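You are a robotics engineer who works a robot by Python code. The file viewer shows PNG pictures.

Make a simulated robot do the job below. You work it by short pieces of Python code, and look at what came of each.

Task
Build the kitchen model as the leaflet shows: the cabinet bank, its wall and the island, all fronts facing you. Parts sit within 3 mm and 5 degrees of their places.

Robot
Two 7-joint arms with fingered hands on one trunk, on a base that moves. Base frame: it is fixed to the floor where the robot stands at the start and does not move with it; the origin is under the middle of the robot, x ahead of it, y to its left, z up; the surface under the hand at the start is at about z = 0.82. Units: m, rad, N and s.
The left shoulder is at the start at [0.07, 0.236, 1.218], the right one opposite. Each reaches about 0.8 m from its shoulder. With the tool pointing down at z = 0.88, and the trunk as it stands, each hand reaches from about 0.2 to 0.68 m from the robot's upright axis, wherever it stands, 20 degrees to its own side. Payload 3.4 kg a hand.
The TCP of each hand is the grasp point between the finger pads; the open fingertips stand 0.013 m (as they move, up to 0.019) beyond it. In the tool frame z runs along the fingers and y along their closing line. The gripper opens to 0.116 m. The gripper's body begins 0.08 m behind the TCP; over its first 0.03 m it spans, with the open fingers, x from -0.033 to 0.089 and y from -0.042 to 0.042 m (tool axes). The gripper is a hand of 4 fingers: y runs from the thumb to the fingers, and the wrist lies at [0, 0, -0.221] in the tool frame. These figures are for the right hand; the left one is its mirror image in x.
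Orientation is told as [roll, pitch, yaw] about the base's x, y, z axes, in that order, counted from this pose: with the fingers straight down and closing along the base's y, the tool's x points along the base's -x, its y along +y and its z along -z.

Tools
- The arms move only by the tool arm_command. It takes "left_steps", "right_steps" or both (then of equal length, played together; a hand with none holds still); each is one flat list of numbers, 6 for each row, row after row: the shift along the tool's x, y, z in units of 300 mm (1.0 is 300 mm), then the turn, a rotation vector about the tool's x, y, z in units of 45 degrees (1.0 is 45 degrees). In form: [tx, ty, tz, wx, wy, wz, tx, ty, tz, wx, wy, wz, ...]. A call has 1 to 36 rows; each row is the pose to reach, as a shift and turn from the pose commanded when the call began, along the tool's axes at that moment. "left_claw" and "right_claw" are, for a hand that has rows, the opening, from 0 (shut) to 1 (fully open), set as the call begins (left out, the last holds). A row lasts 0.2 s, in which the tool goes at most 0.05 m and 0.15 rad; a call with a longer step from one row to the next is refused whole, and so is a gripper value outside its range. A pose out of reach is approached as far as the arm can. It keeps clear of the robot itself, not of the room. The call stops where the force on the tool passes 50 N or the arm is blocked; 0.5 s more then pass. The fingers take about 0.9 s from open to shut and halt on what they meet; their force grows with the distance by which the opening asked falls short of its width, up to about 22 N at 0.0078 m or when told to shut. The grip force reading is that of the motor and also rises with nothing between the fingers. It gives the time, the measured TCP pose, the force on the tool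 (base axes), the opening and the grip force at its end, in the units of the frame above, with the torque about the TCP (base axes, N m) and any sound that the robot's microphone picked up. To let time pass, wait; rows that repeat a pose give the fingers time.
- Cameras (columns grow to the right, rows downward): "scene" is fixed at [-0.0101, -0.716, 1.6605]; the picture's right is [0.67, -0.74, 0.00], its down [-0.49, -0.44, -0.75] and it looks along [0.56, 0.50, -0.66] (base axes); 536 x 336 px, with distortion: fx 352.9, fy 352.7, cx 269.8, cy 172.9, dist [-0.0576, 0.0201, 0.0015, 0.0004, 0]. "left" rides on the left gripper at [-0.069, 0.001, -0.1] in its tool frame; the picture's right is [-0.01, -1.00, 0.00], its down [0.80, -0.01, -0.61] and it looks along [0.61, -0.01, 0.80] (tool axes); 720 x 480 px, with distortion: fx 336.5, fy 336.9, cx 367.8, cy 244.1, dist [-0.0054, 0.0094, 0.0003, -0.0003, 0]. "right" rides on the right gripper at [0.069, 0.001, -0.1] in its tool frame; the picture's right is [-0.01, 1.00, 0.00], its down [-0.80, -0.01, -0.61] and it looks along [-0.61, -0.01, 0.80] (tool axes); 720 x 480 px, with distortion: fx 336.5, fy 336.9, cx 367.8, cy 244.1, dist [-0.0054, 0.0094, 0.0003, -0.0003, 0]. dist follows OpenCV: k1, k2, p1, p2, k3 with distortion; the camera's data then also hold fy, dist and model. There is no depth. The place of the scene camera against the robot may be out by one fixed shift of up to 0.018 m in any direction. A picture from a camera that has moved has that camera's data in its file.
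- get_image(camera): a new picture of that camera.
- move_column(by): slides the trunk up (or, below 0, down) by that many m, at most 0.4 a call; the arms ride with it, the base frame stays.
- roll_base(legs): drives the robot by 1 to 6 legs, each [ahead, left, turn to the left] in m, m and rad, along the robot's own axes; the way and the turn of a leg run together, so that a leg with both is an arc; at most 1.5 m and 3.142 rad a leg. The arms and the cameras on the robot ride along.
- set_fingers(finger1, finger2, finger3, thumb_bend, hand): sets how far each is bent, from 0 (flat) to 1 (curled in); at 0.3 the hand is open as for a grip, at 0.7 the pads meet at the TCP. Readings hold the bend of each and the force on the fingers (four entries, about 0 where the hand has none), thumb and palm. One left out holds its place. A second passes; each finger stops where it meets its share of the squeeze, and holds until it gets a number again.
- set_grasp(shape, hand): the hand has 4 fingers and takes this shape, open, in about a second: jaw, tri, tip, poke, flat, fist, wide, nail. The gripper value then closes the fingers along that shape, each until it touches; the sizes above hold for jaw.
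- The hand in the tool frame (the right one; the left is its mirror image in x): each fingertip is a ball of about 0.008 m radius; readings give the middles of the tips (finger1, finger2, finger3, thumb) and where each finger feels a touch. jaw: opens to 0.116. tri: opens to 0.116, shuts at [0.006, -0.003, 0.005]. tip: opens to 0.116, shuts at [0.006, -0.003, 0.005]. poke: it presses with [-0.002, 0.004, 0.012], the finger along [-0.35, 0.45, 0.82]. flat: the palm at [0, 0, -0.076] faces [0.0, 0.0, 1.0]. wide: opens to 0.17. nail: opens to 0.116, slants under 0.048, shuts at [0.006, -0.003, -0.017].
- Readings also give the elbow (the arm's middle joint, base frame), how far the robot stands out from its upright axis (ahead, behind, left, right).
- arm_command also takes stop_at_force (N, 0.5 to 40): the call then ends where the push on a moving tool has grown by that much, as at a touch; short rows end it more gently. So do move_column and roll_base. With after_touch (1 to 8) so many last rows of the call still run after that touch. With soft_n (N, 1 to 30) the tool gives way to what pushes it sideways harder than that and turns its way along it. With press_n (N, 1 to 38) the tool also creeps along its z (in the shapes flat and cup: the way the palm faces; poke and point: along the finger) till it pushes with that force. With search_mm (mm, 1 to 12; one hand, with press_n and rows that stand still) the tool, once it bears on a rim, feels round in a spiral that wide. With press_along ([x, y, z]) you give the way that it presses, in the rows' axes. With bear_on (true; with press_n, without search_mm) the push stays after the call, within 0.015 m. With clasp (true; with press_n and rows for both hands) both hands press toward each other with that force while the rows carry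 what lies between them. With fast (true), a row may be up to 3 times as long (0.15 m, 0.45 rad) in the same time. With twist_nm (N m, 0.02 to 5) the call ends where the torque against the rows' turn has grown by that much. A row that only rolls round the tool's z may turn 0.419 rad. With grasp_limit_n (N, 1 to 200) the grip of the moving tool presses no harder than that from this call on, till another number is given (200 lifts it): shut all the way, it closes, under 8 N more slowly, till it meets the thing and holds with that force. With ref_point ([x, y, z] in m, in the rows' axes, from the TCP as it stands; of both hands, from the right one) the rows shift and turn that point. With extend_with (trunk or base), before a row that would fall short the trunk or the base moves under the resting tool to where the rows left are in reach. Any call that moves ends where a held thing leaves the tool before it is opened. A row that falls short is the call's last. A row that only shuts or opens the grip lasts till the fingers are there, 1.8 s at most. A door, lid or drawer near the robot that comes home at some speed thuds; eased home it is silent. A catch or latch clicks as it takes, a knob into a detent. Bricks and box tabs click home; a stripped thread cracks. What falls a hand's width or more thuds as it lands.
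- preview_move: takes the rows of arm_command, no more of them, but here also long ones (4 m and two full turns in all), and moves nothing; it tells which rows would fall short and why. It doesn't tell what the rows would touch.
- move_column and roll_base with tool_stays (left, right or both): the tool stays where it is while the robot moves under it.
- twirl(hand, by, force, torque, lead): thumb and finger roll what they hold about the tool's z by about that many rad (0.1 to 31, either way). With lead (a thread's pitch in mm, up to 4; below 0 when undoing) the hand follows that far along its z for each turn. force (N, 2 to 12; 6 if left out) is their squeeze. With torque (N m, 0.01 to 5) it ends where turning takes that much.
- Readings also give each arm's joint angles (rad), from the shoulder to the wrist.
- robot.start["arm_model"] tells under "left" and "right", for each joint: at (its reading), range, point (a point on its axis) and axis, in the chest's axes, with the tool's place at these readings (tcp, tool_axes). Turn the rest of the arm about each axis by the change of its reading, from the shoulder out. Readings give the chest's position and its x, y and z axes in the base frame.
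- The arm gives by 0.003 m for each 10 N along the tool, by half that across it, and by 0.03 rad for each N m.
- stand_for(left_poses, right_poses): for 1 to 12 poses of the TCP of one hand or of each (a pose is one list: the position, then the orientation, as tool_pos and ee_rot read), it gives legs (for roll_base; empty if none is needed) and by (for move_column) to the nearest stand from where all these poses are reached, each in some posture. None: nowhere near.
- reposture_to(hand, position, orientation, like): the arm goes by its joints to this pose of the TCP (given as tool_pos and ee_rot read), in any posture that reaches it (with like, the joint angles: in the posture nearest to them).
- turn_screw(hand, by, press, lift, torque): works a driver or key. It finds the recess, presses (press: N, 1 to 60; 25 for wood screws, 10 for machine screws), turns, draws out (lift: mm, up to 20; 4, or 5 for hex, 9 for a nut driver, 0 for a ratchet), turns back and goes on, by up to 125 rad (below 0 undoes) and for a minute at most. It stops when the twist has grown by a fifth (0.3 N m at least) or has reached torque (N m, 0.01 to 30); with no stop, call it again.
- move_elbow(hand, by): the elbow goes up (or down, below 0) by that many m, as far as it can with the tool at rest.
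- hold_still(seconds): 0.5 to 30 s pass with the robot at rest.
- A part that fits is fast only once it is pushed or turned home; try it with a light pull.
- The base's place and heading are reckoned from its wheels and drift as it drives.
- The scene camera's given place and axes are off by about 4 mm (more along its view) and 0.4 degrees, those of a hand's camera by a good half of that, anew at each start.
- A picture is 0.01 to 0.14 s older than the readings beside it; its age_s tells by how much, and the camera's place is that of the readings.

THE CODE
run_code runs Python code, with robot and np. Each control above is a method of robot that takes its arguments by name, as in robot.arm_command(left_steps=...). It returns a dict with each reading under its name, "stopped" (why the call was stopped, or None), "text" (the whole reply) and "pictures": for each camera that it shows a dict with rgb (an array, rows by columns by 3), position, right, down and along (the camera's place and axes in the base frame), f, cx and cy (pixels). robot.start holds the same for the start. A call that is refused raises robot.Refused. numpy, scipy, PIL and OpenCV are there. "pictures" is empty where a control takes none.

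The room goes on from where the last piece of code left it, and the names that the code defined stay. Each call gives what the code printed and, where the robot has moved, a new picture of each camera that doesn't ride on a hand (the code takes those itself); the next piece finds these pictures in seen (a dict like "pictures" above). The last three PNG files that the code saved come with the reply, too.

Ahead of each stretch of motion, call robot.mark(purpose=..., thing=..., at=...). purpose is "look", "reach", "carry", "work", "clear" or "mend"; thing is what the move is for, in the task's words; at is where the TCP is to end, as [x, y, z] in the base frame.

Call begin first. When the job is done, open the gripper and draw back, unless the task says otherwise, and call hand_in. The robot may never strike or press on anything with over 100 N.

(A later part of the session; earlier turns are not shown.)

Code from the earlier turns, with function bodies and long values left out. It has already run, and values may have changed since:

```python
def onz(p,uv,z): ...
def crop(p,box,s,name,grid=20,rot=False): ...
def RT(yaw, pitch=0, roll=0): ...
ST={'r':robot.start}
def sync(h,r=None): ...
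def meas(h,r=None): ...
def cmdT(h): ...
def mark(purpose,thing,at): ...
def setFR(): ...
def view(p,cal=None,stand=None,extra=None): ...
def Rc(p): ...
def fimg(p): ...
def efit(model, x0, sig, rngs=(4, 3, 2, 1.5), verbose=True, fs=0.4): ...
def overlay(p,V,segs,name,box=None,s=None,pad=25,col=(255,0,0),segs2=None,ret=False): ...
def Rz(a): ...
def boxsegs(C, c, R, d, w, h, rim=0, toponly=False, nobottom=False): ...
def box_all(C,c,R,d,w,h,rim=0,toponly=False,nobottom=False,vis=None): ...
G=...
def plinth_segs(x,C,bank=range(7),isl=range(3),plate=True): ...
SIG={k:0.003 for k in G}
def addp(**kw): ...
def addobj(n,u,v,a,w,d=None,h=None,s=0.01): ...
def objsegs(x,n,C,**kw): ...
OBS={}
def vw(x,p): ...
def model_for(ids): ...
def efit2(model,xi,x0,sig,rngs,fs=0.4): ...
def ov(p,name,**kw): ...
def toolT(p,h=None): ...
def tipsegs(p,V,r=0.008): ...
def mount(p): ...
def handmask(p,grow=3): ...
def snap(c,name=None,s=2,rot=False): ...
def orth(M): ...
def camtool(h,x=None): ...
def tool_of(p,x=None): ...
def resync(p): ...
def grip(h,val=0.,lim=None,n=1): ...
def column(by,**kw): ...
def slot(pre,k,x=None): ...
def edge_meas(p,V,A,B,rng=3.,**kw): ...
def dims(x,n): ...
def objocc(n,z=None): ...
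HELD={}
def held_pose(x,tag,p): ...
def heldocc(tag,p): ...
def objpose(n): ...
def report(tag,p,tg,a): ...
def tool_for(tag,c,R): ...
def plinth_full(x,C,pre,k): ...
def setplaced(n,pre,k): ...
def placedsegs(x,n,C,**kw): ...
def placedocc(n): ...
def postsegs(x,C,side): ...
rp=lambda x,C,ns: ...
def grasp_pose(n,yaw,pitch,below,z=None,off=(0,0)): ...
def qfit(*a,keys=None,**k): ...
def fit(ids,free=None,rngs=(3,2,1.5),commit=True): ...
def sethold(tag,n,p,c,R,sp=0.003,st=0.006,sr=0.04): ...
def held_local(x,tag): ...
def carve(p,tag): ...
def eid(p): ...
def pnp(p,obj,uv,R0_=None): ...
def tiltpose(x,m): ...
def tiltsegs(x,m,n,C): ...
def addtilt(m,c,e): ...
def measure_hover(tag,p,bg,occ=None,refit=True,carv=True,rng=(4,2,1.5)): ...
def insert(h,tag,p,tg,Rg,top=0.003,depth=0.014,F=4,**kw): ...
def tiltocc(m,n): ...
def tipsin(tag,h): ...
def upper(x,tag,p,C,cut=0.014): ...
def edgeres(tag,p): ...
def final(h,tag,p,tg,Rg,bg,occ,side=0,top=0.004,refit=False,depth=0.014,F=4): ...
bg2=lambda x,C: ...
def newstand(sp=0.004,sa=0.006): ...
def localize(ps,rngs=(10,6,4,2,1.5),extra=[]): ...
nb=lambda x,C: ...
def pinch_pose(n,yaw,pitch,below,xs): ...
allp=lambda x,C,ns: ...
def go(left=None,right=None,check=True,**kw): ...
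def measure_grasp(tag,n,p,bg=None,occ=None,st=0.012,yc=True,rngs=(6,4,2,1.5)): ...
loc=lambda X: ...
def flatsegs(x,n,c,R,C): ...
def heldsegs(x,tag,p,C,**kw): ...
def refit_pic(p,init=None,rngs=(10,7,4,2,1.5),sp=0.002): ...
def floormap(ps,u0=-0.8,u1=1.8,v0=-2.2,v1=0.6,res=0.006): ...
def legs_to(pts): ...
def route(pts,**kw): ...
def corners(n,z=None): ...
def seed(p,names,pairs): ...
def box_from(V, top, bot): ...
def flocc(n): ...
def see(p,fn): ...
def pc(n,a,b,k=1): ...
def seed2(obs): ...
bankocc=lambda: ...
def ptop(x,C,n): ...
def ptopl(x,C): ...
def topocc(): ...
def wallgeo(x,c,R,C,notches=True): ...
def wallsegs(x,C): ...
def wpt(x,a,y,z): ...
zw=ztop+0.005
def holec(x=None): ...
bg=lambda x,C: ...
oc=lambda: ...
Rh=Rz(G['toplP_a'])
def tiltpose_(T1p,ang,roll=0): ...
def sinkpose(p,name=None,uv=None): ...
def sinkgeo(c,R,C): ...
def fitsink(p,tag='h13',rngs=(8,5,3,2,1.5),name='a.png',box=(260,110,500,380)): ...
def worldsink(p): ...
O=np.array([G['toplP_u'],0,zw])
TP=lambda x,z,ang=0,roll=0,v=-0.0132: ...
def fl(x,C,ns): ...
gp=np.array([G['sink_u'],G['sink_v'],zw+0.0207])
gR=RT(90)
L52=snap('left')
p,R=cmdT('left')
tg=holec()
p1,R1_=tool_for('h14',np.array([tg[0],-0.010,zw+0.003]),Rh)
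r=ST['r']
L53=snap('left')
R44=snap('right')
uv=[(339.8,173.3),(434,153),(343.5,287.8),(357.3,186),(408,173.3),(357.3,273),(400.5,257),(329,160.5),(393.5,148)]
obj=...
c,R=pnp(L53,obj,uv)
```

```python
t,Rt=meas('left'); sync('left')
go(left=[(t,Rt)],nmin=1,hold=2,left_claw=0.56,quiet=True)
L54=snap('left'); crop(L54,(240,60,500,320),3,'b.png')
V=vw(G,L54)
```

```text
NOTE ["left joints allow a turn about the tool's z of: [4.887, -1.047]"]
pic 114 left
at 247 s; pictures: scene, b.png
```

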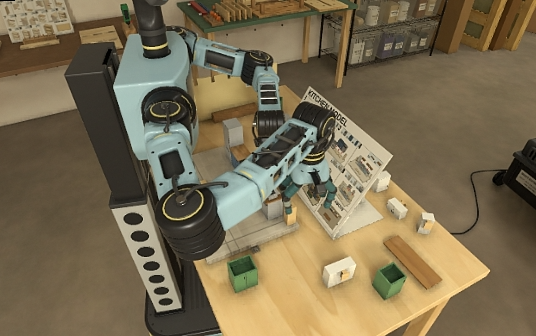

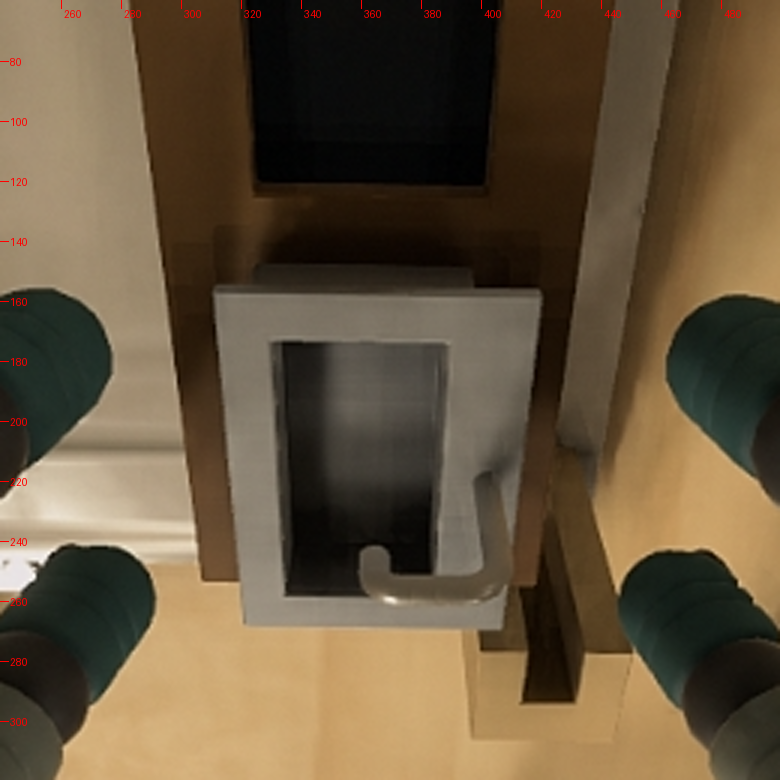

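```python
def fit_standing(p,prev_e,guess=None,rngs=(5,3,2,1.5),keys=['sink']):
    if guess: G.update(sink_u=guess[0],sink_v=guess[1])
    see(p,lambda x,C:ptopl(x,C)+postsegs(x,C,'r')+plinth_segs(x,C,[],range(3))+rp(x,C,['wc1'])+fl(x,C,['sink'])); p['occ']=lambda:topocc()+[objocc('sink')]
    for i in range(6): G[eid(p)+str(i)]=prev_e[i]
    for i in range(3): SIG[eid(p)+str(i)]=0.001
    qfit([p['id']],free=[eid(p),'sink_u','sink_v','sink_a'],rngs=rngs,keys=keys); print('e',[round(float(G[eid(p)+str(k)]),4) for k in range(6)])
ee=lambda p:[G[eid(p)+str(i)] for i in range(6)]
for i in range(6): addp(**{eid(L54)+str(i):(ee(L52)[i],0.001)})
V=vw(G,L54); X=onz(V,np.array([(311.3,157.5),(420,158),(407,269),(320.7,268)],float),zw+0.0155); c=X.mean(0)
fit_standing(L54,ee(L52),guess=c); ov(L54,'a.png',box=(260,60,480,320))
resync(L54); t,Rt=tool_of(L54); c,R=objpose('sink')
gR=RT(np.degrees(G['sink_a'])); gp=c+R@[-0.0008,0,0.0083]-gR@[0.019,0,0.0045]; print(gp)
mark('mend','sink',gp)
go(left=[(t+[0.002,0,0.014],RT(80)),(gp+[0,0,0.024],RT(8)),(gp+[0,0,0.016],gR)],v=0.02,blend=0.01,hold=1)
L55=snap('left','l.png'); R45=snap('right'); crop(R45,(340,230,500,380),6,'b.png')
```

```text
Traceback (most recent call last):
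  File "code136", line 10, in <module>
    fit_standing(L54,ee(L52),guess=c); ov(L54,'a.png',box=(260,60,480,320))
    ~~~~~~~~~~~~^^^^^^^^^^^^^^^^^^^^^
  File "code136", line 2, in fit_standing
    if guess: G.update(sink_u=guess[0],sink_v=guess[1])
       ^^^^^
ValueError: The truth value of an array with more than one element is ambiguous. Use a.any() or a.all()
at 247 s; pictures: none, as the robot has not moved
```

```python
def fit_standing(p,prev_e,guess=None,rngs=(5,3,2,1.5),keys=['sink']):
    if guess is not None: G.update(sink_u=guess[0],sink_v=guess[1])
    see(p,lambda x,C:ptopl(x,C)+postsegs(x,C,'r')+plinth_segs(x,C,[],range(3))+rp(x,C,['wc1'])+fl(x,C,['sink'])); p['occ']=lambda:topocc()+[objocc('sink')]
    for i in range(6): G[eid(p)+str(i)]=prev_e[i]
    for i in range(3): SIG[eid(p)+str(i)]=0.001
    qfit([p['id']],free=[eid(p),'sink_u','sink_v','sink_a'],rngs=rngs,keys=keys); print('e',[round(float(G[eid(p)+str(k)]),4) for k in range(6)])
fit_standing(L54,ee(L52),guess=c); ov(L54,'a.png',box=(260,60,480,320))
resync(L54); t,Rt=tool_of(L54); c,R=objpose('sink')
gR=RT(np.degrees(G['sink_a'])); gp=c+R@[-0.0008,0,0.0083]-gR@[0.019,0,0.0045]; print(gp)
assert abs(c[0]-0.579)<0.004 and abs(c[1]+0.011)<0.004
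mark('mend','sink',gp)
go(left=[(t+[0.002,0,0.014],RT(80)),(gp+[0,0,0.024],RT(8)),(gp+[0,0,0.016],gR)],v=0.02,blend=0.01,hold=1)
L55=snap('left','l.png'); R45=snap('right'); crop(R45,(340,230,500,380),6,'b.png')
```

```text
n 424 med px 0.27 sink_u=0.5794(0.1) sink_v=-0.0099(0.1) sink_a=-0.11deg(0.19)
e [-0.0005, 0.0004, 0.0004, -0.0023, -0.0006, 0.0008]
tool by camera [ 0.5814 -0.009   0.9379] [ 0.09  0.12 90.26]
[ 0.5976 -0.0099  0.9285]
NOTE ["left joints allow a turn about the tool's z of: [3.316, -2.618]"]
left T [ 0.5966 -0.0113  0.9453] rpy [ 0.  -0.2 -0.2] F [0.6 0.2 0. ] Tq [-0.03 -0.04  0.  ] open 0.0642 gf 0.0 q [1.428, -0.209, -1.649, 1.466, -1.71, 1.506, 0.375] stop None
pic 115 left
pic 116 right
at 250 s; pictures: scene, a.png, l.png, b.png
```

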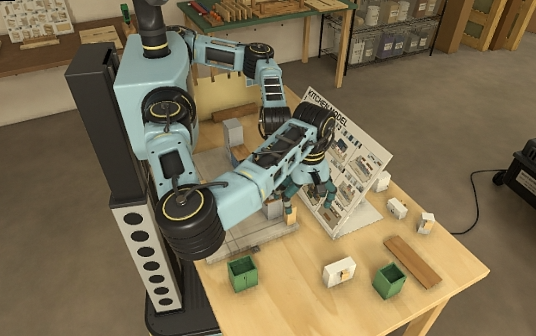

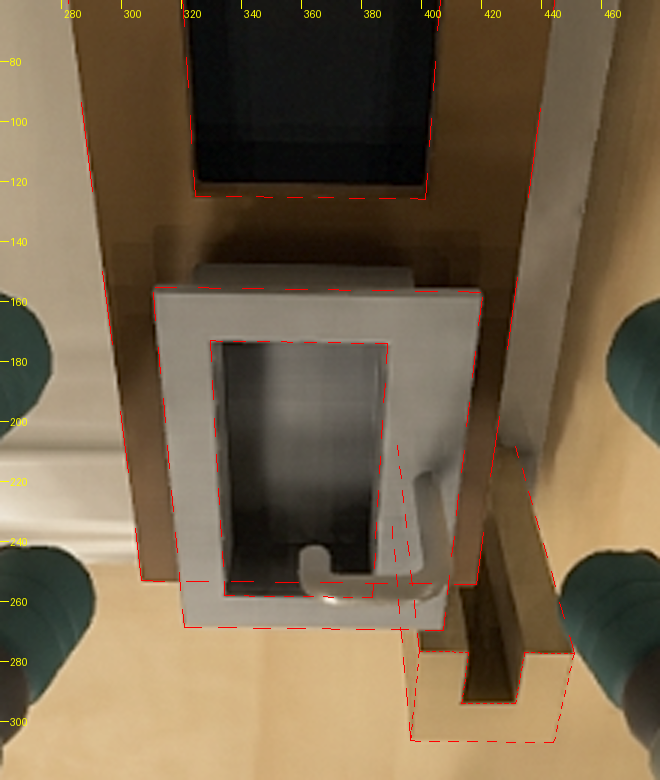

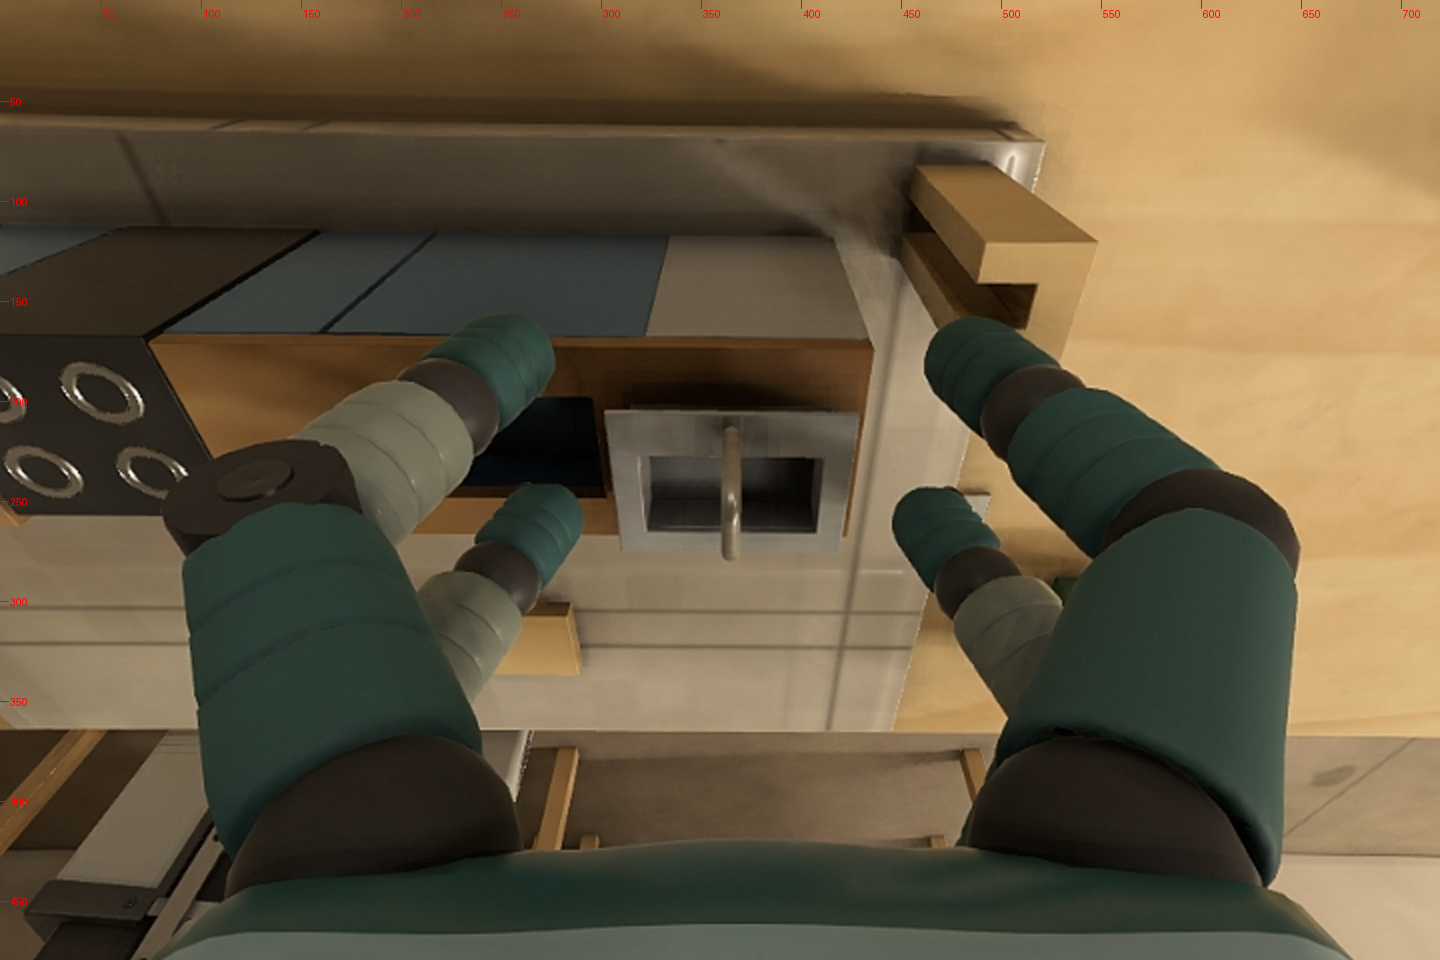

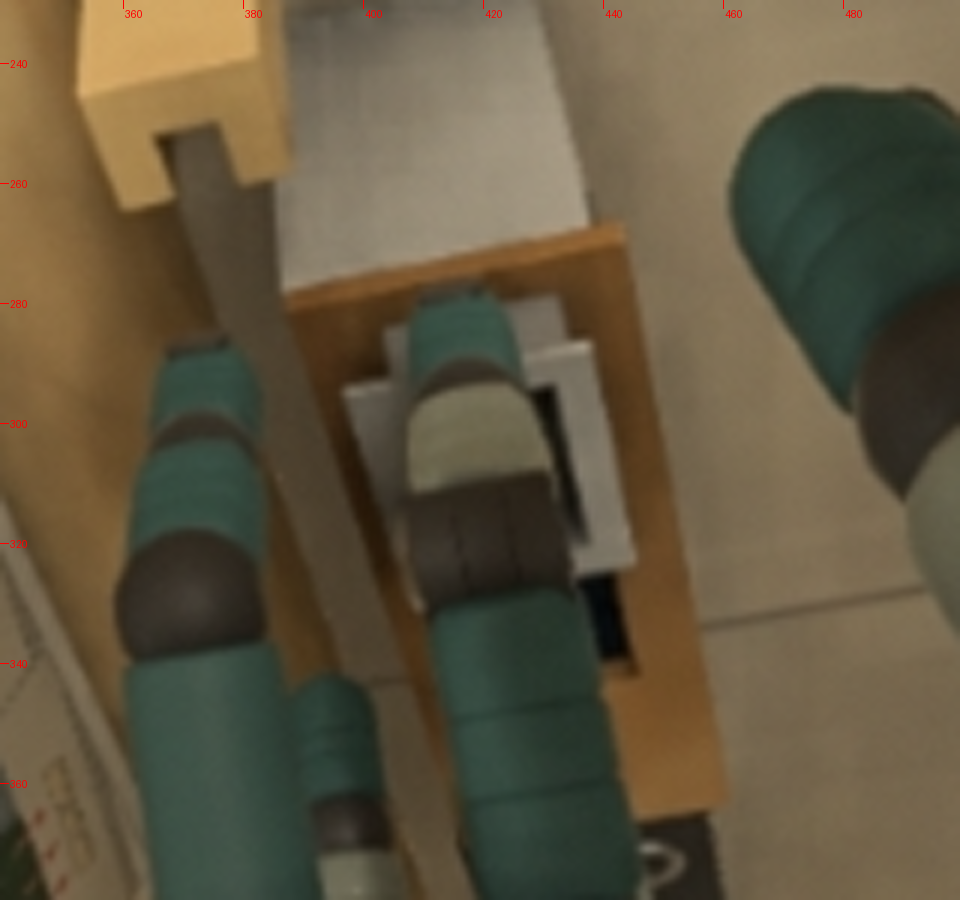

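```python
bg2=lambda x,C:ptopl(x,C)+postsegs(x,C,'r')+plinth_segs(x,C,[],range(3))+allp(x,C,['dish','blue2','drawL','oven'])
oc2=lambda:topocc()+bankocc()
see(L55,lambda x,C:bg2(x,C)+fl(x,C,['sink'])); L55['occ']=lambda:oc2()+[objocc('sink')]
refit_pic(L55,init=[0]*6,rngs=(7,4,2,1.5),sp=0.0015)
qfit([L54['id'],L55['id']],free=[eid(L54),eid(L55),'sink_u','sink_v','sink_a','sink_w','sink_d','sink_h'],rngs=(2,1.5),keys=['sink'])
ov(L55,'a.png',box=(200,70,560,300))
resync(L55); c,R=objpose('sink')
gR=RT(np.degrees(G['sink_a'])); gp=c+R@[-0.0008,0,0.0086]-gR@[0.019,0,0.0045]
go(left=[(gp,gR)],v=0.006,blend=0,hold=1,left_claw=0.52)
L56=snap('left'); see(L56,lambda x,C:bg2(x,C)+fl(x,C,['sink'])); L56['occ']=lambda:oc2()+[objocc('sink')]
refit_pic(L56,init=ee(L55),rngs=(6,4,2,1.5),sp=0.0015)
t,Rt=tool_of(L56); print('tips in sink',[( R.T@(t+Rt@np.array(f)-c)*1000).round(1).tolist() for f in ST['r']['left_fingertips']])
ov(L56,'b.png',box=(220,130,520,330))
```

```text
n 703 med px 0.36
e [0.0, 0.0004, 0.0017, 0.0008, 0.0011, 0.0014]
n 1216 med px 0.26 sink_u=0.5793(0.1) sink_v=-0.0096(0.1) sink_a=-0.11deg(0.11) sink_w=0.0515(0.1) sink_d=0.0377(0.1) sink_h=0.0159(0.1) sink_hx=-0.0020(0.0) sink_hy=-0.0001(0.1) sink_hd=0.0211(0.1) sink_hw=0.0392(0.1)
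tool by camera [ 0.5969 -0.0113  0.9448] [-0.01 -0.13  0.13]
NOTE ["left joints allow a turn about the tool's z of: [3.316, -2.793]"]
left T [ 0.5992 -0.0084  0.9288] rpy [ 0.1 -0.1 -0.6] F [ 0.4  0.5 -1.1] Tq [-0.02 -0.02  0.01] open 0.0601 gf 0.0 q [1.403, -0.204, -1.681, 1.459, -1.73, 1.478, 0.363] stop None
pic 117 left
n 708 med px 0.31
e [0.0015, 0.0016, 0.0011, -0.0015, 0.0046, 0.0007]
tips in sink [[38.4, 38.0, 7.7], [0.9, 38.6, 8.7], [0.5, -37.0, 7.5], [38.4, -37.0, 9.1]]
at 251 s; pictures: scene, a.png, b.png
```

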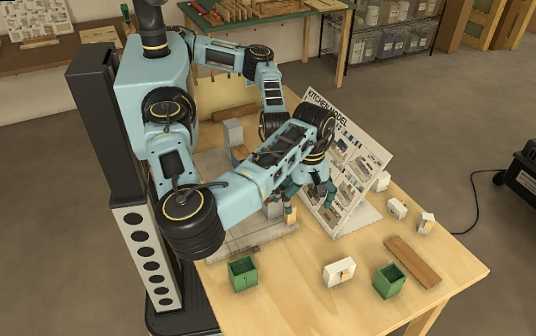

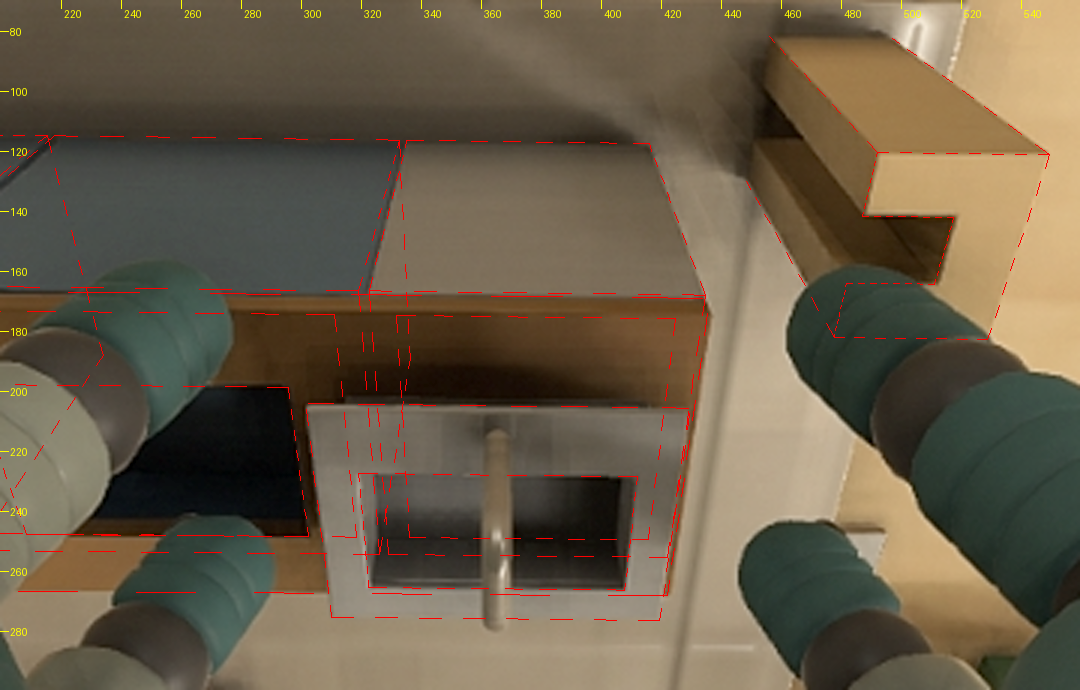

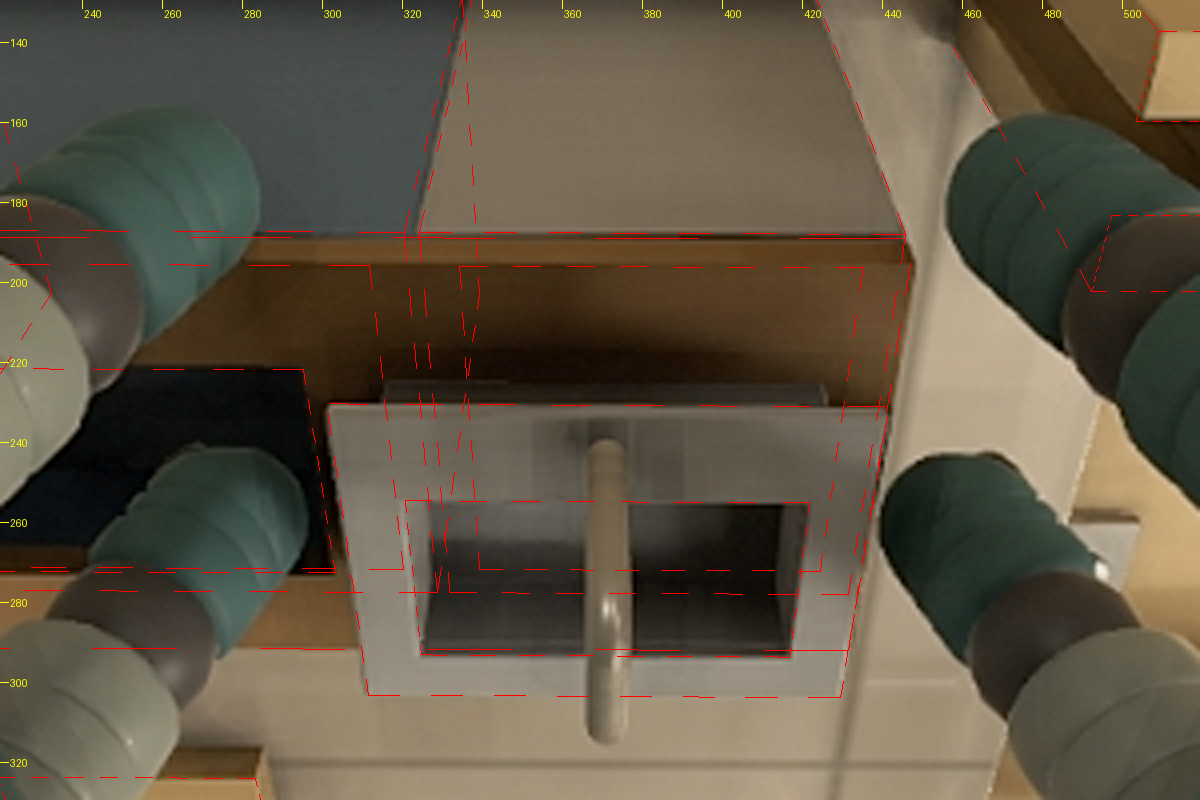

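```python
r=grip('left',0.34,lim=6,n=1)
L57=snap('left')
for i in range(6): addp(**{eid(L57)+str(i):(ee(L56)[i],0.001 if i<3 else 0.0012)})
measure_grasp('h15','sink',L57,bg=bg2,occ=oc2,yc=False,st=0.03,rngs=(4,3,2,1.5))
ov(L57,'a.png',box=(260,170,480,330)); R46=snap('right'); crop(R46,(360,240,480,360),8,'b.png')
```

```text
left T [ 0.5991 -0.0083  0.9288] rpy [ 0.1 -0.1 -0.6] F [-0.4  0.7 -0.3] Tq [ 0.04  0.01 -0.04] open 0.0406 gf 0.2 q [1.403, -0.204, -1.681, 1.459, -1.73, 1.478, 0.363] stop None
tips [[-0.0195, 0.0253, 0.0041], [0.0194, 0.0302, 0.0049], [0.0193, -0.0305, 0.0053], [-0.0183, -0.027, 0.0034]] ff [0.0, 1.9, 1.9, 0.0, 0.0, 0.0]
['left_touch: [-, [0.0186, 0.0252, 0.0008], [0.0197, -0.0243, -0.0003], -]']
pic 118 left
n 456 med px 0.34
n 136 med px 0.13 h15_p0=0.0161(0.3) h15_r0=0.0159(8.6) h15_p1=0.0007(0.1) h15_r1=0.0001(5.1) h15_p2=0.0095(0.2) h15_r2=-0.0151(5.9)
part bottom [ 0.5826 -0.0074  0.9203] minus target [3.3 2.2 4.6] rot [ 0.91  0.02 -0.86]
tips in part [[35.3, 25.0, 5.1], [-3.6, 29.5, 4.1], [-2.9, -31.2, 4.6], [34.6, -27.3, 6.5]]
edge res [0.0, 0.6, -2.7, 0.2, 0.2, 0.0, -0.0, -0.2]
pic 119 right
at 253 s; pictures: scene, a.png, b.png
```

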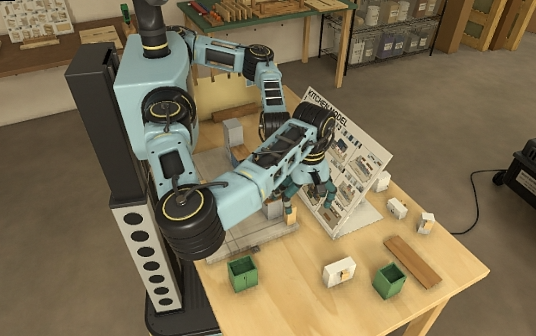

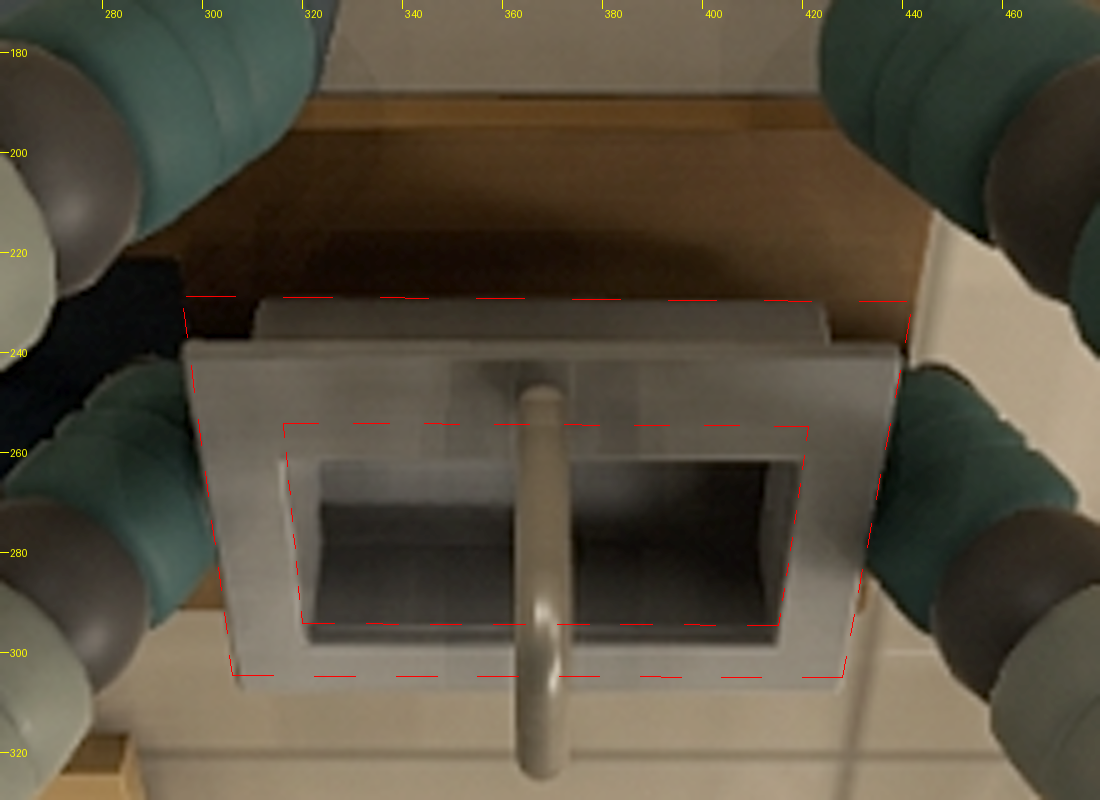

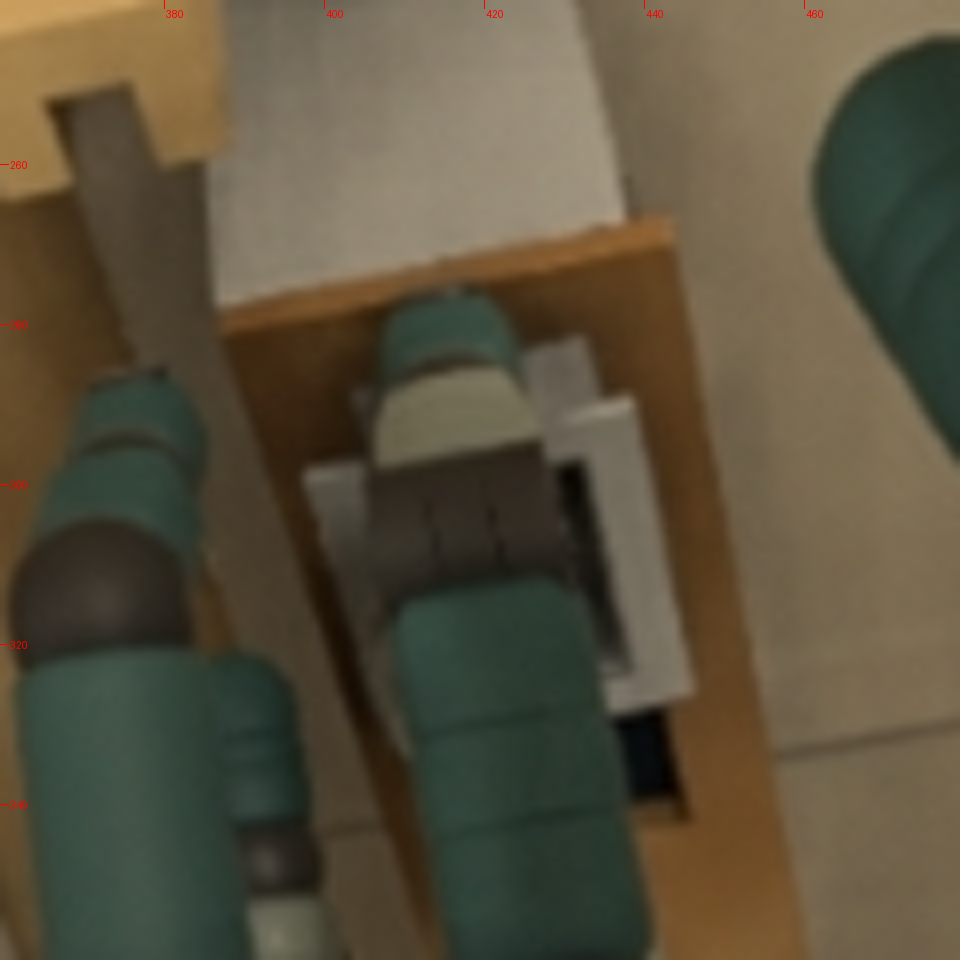

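```python
def sinkgeo(c,R,C):
    P_=lambda a,b,z:c+R@np.array([a,b,z])/1000; l=R.T@(C-c)*1000; S=[]
    def rect(x0,x1,y,z): return [(P_(x0,-y,z),P_(x0,y,z)),(P_(x1,-y,z),P_(x1,y,z)),(P_(x0,y,z),P_(x1,y,z)),(P_(x0,-y,z),P_(x1,-y,z))]
    r=rect(-18.85,18.85,25.75,15.8); lo=rect(-18.85,18.85,25.75,14.2)
    S+=[lo[0] if l[0]<-25 else r[0], lo[1] if l[0]>25 else r[1], lo[2] if l[1]>30 else r[2], lo[3] if l[1]<-30 else r[3]]
    S+=rect(-12.55,8.55,19.6,15.8)
    b=rect(-15.6,11.5,22.9,0)
    if l[1]>35: S+=[b[2]]
    if l[0]>45: S+=[b[1]]
    return S
_hs=heldsegs
def heldsegs(x,tag,p,C,**kw):
    if HELD[tag][0]=='sink': return sinkgeo(*held_pose(x,tag,p),C)
    return _hs(x,tag,p,C,**kw)
uv=[(296.3,241),(439.7,242),(307,307),(427.8,308),(316,261.5),(420,262.3),(321,298.5),(415,299),(312,229.3),(423.7,230)]
obj=np.array([(18.85,25.75,15.8),(18.85,-25.75,15.8),(-18.85,25.75,15.8),(-18.85,-25.75,15.8),(8.55,19.6,15.8),(8.55,-19.6,15.8),(-12.55,19.6,15.8),(-12.55,-19.6,15.8),(11.5,22.9,0),(11.5,-22.9,0)])/1000
c,R=pnp(L57,obj,uv); sethold('h15','sink',L57,c,R,sp=0.002,st=0.03,sr=0.03)
OBS[L57['id']]=(L57,lambda x,C:heldsegs(x,'h15',L57,C)); L57['occ']=lambda:[]; carve(L57,'h15')
qfit([L57['id']],free=['h15_'],rngs=(2,1.5),keys=['h15']); report('h15',L57,objpose('sink')[0],0); tipsin('h15','left'); edgeres('h15',L57)
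ov(L57,'a.png',box=(260,200,480,330))
```

```text
res [[-0.3, -0.2], [0.4, -0.3], [0.8, 0.5], [-0.5, 0.2], [-0.0, 0.2], [-0.2, 0.1], [-0.2, -0.4], [-0.5, -0.4], [-0.1, 0.1], [0.6, 0.1]]
n 222 med px 0.17 h15_p0=0.0182(0.1) h15_r0=0.0034(6.3) h15_p1=0.0006(0.1) h15_r1=0.0051(2.9) h15_p2=0.0093(0.1) h15_r2=0.0008(5.0)
part bottom [ 0.5805 -0.0076  0.9205] minus target [1.2 2.1 4.8] rot [ 0.07 -3.31 -0.09]
tips in part [[38.1, 24.5, 3.1], [-0.8, 29.6, 4.4], [-1.0, -31.0, 4.0], [36.6, -27.7, 3.9]]
edge res [0.1, -0.0, 0.0, -0.1, -0.2, 0.0, 0.1, -0.0, 0.2]
at 253 s; pictures: a.png
```

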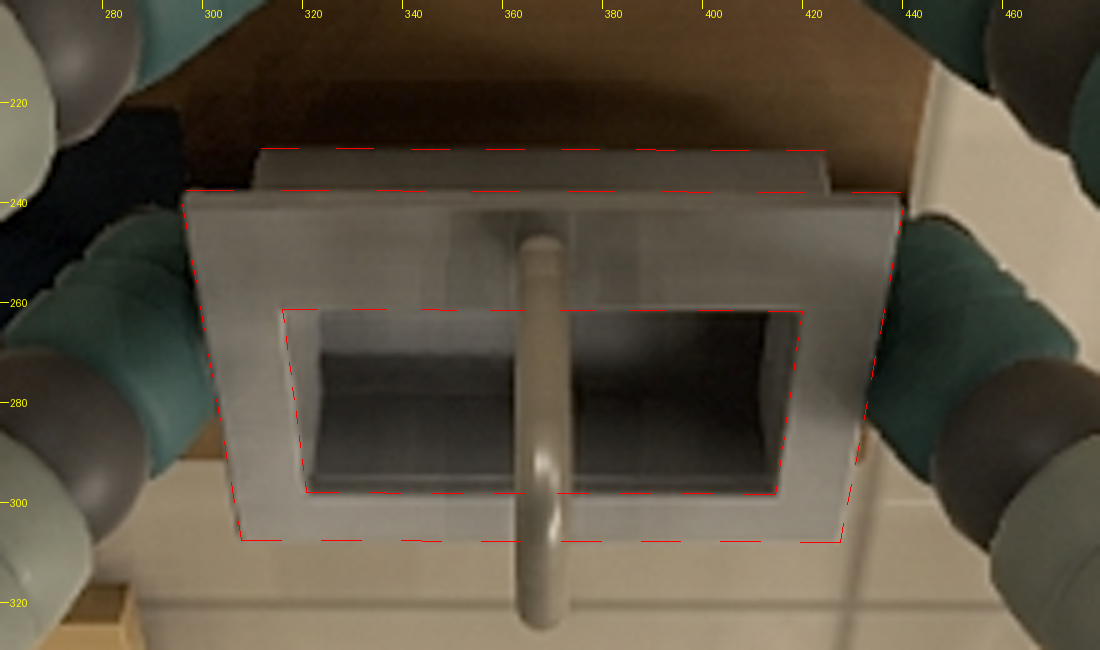

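```python
def holec(x=None):
    x=x or G; return np.array([x['toplP_u'],x['toplP_v'],0])+Rz(x['toplP_a'])@[x['topl_hx']+0.00205,x['topl_hy'],zw]
tg=holec(); resync(L57); p,R=cmdT('left')
go(left=[(p+[0,0.002,0.0025],R),tool_for('h15',tg+[0,-0.004,0.0075],Rh),tool_for('h15',tg+[0,0,0.0055],Rh)],v=0.008,blend=0.002,hold=1)
print(ST['r']['left_finger forces'])
L58=snap('left')
for i in range(6): addp(**{eid(L58)+str(i):(ee(L57)[i],0.0012)})
measure_hover('h15',L58,bg2,oc2,refit=True,rng=(4,2,1.5)); report('h15',L58,tg,G['toplP_a']); edgeres('h15',L58); tipsin('h15','left')
ov(L58,'a.png',box=(250,170,490,330)); R47=snap('right'); crop(R47,(380,280,480,380),9,'b.png')
```

```text
tool by camera [ 0.5987 -0.0083  0.9298] [ 0.09 -0.16 -0.38]
NOTE ["left joints allow a turn about the tool's z of: [3.316, -2.618]"]
left T [0.5985 0.0457 0.9299] rpy [-0.1  3.2 -0.2] F [-0.1 -0.5 -0.1] Tq [0.02 0.01 0.03] open 0.0404 gf 0.0 q [1.388, 0.002, -1.662, 1.709, -1.716, 1.482, 0.405] stop None
[0.1, 5.4, 5.4, 0.0, 0.0, 0.1]
pic 120 left
n 223 med px 0.25 h15_p0=0.0184(0.2) h15_r0=0.0031(6.4) h15_p1=0.0006(0.1) h15_r1=0.0103(3.2) h15_p2=0.0091(0.1) h15_r2=0.0015(5.0)
n 770 med px 0.31
e [-0.001, 0.0023, 0.0009, -0.0032, -0.0024, 0.0015]
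part bottom [0.5787 0.0456 0.921 ] minus target [-1.6  0.3  5.3] rot [-0.18  0.33  0.2 ]
edge res [-0.2, -0.1, 0.3, -0.4, -0.1, -0.3, 0.2, -0.1, 0.4]
tips in part [[37.0, 26.8, 2.5], [-0.3, 28.1, 4.4], [-1.1, -29.3, 3.9], [36.8, -27.8, 3.9]]
pic 121 right
at 255 s; pictures: scene, a.png, b.png
```

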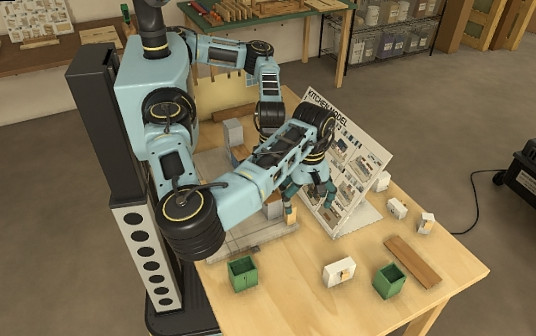

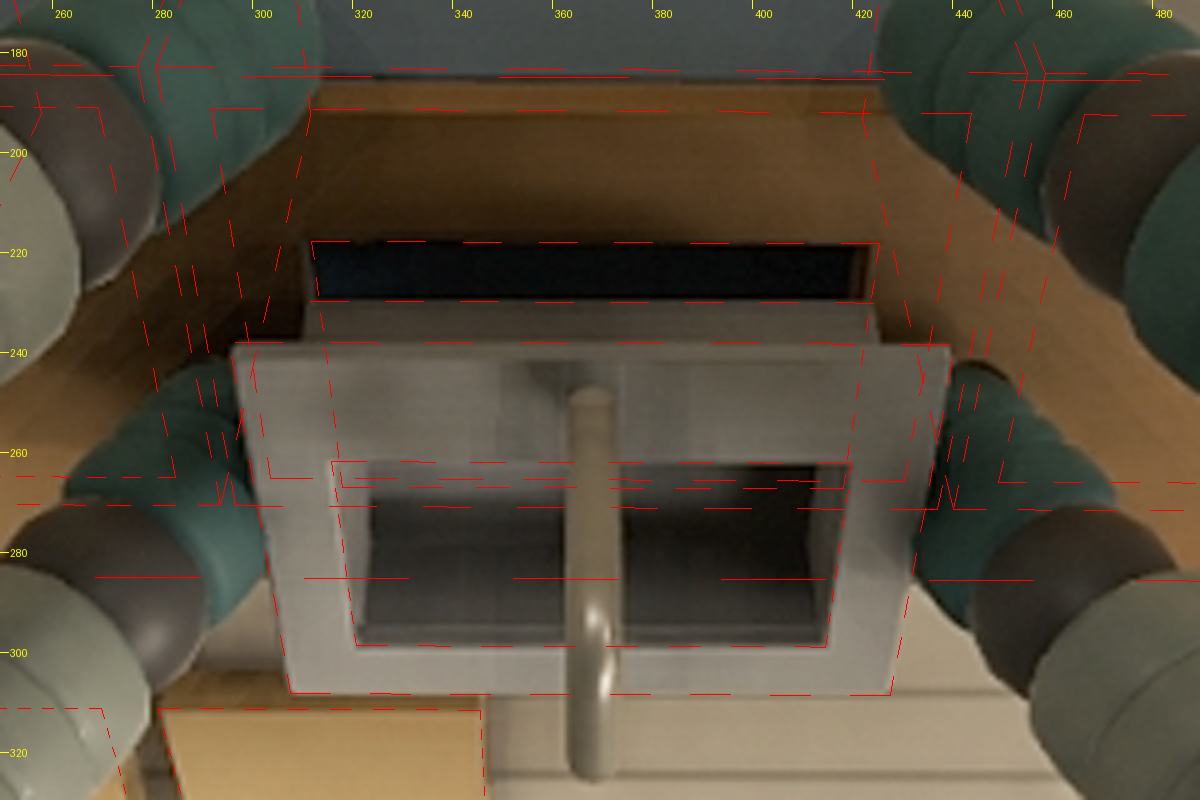

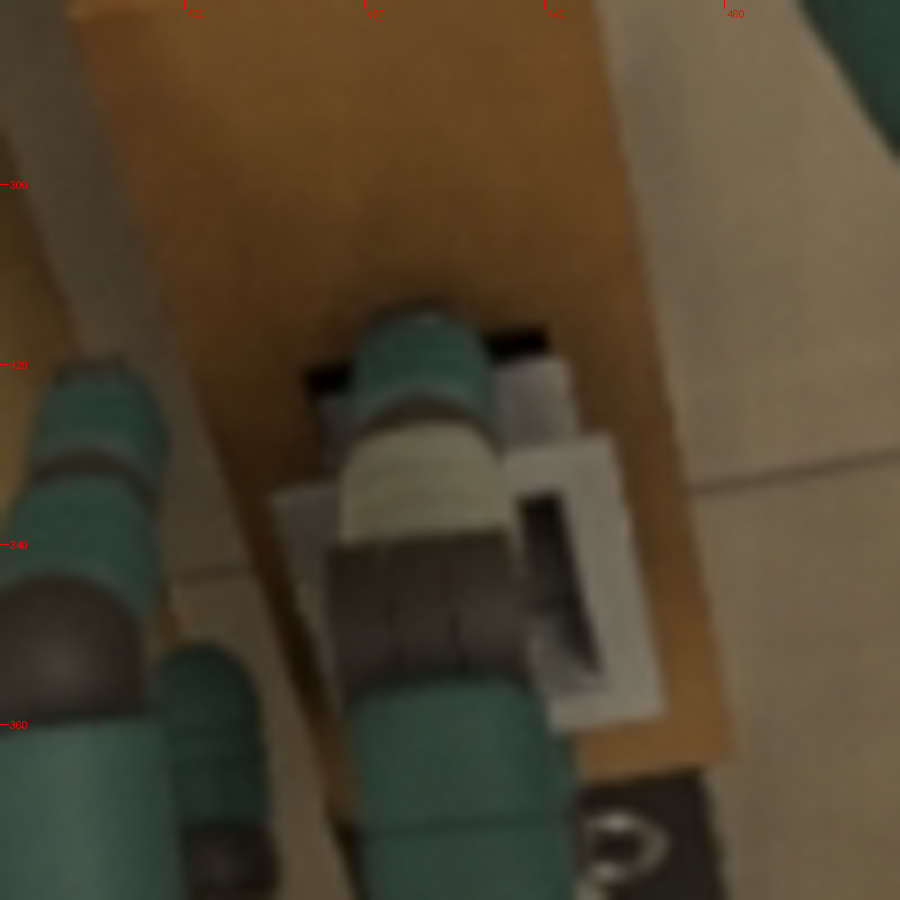

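```python
p,R=cmdT('left')
go(left=[(p+[0.0013,-0.0003,-0.0017],R)],v=0.002,blend=0,hold=1)
print(ST['r']['left_finger forces'],ST['r']['left_touch'])
L59=snap('left')
for i in range(6): addp(**{eid(L59)+str(i):(ee(L58)[i],0.0012)})
bg3=lambda x,C:ptopl(x,C)+postsegs(x,C,'r')+plinth_segs(x,C,[],range(3))
measure_hover('h15',L59,bg3,oc2,refit=True,rng=(3,2,1.5)); report('h15',L59,tg,G['toplP_a']); edgeres('h15',L59)
ov(L59,'a.png',box=(290,200,450,270),s=8); R48=snap('right'); crop(R48,(400,300,460,345),16,'b.png')
```

```text
NOTE ["left joints allow a turn about the tool's z of: [3.316, -2.618]"]
left T [0.599  0.0438 0.9279] rpy [-0.1  3.2 -0.2] F [0.2 0.8 1.5] Tq [ 0.05 -0.02 -0.01] open 0.0401 gf 0.0 q [1.386, 0.002, -1.663, 1.702, -1.716, 1.478, 0.4] stop None
[0.0, 8.8, 7.0, 0.1, 0.0, 0.0] [None, [0.0181, 0.0263, 0.004], [0.0186, -0.0241, 0.0021], None]
pic 122 left
n 219 med px 0.2 h15_p0=0.0183(0.2) h15_r0=-0.0032(5.9) h15_p1=0.0005(0.1) h15_r1=0.0097(3.0) h15_p2=0.0091(0.1) h15_r2=0.0039(4.9)
n 494 med px 0.17
e [-0.0016, 0.0016, 0.0011, -0.0008, -0.0015, -0.002]
part bottom [0.5804 0.0453 0.9199] minus target [ 0.1 -0.   4.2] rot [-0.56  0.4   0.18]
edge res [-0.2, -0.1, 0.3, -0.3, -0.1, -0.2, 0.2, -0.2, 0.4]
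pic 123 right
at 256 s; pictures: scene, a.png, b.png
```

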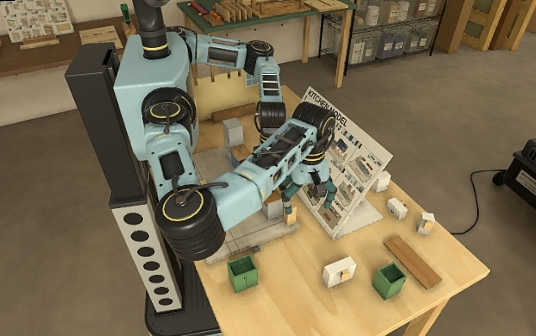

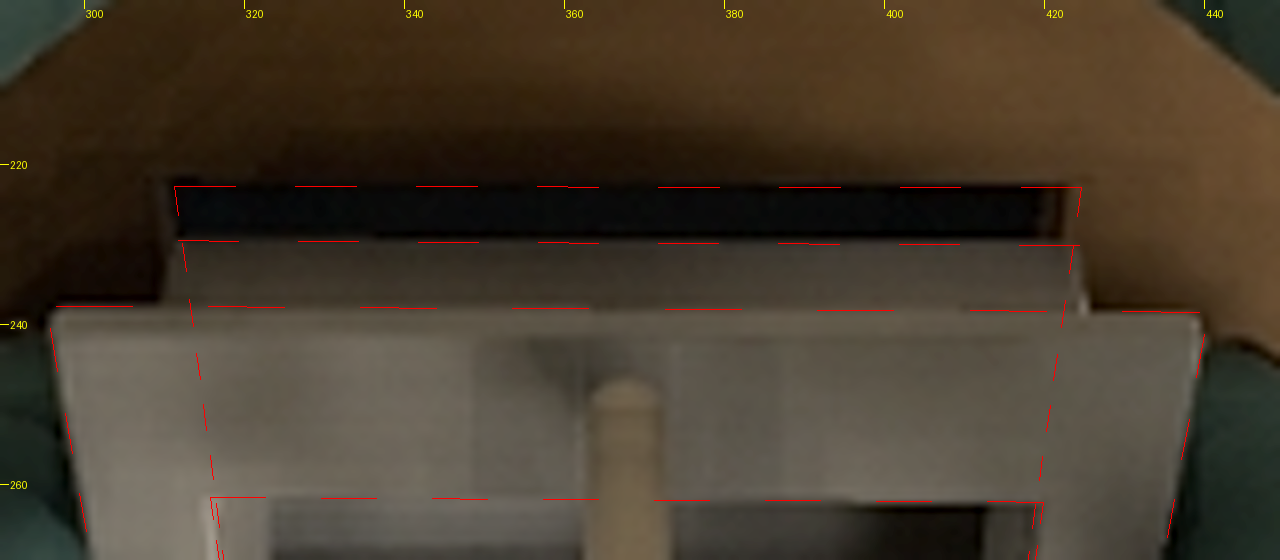

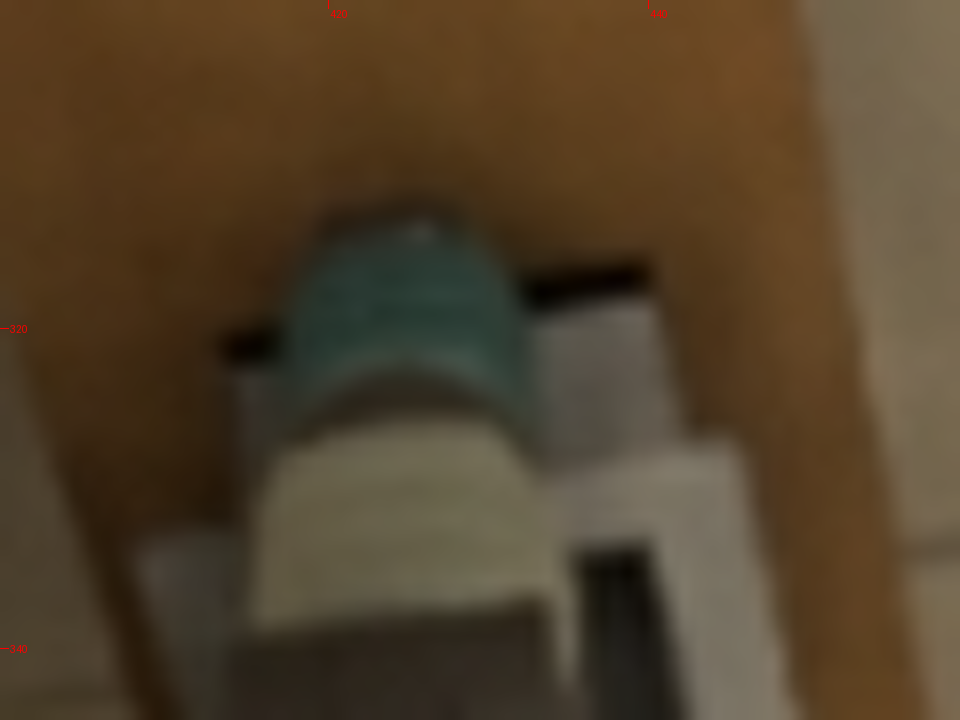

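```python
p,R=cmdT('left')
mark('clear','sink',p+[0,0,0.03])
go(left=[(p+[0,0,0.0005],R)],nmin=1,hold=2,left_claw=0.55)
L60=snap('left'); crop(L60,(250,170,490,330),5,'a.png'); R49=snap('right'); crop(R49,(380,280,480,380),9,'b.png')
```

```text
NOTE ["left joints allow a turn about the tool's z of: [3.316, -2.618]"]
left T [0.5991 0.0439 0.9275] rpy [-0.1  3.2 -0.2] F [0.1 0.  1.1] Tq [-0.03 -0.    0.01] open 0.0636 gf 0.0 q [1.384, 0.002, -1.663, 1.702, -1.717, 1.478, 0.4] stop None
pic 124 left
pic 125 right
at 258 s; pictures: scene, a.png, b.png
```

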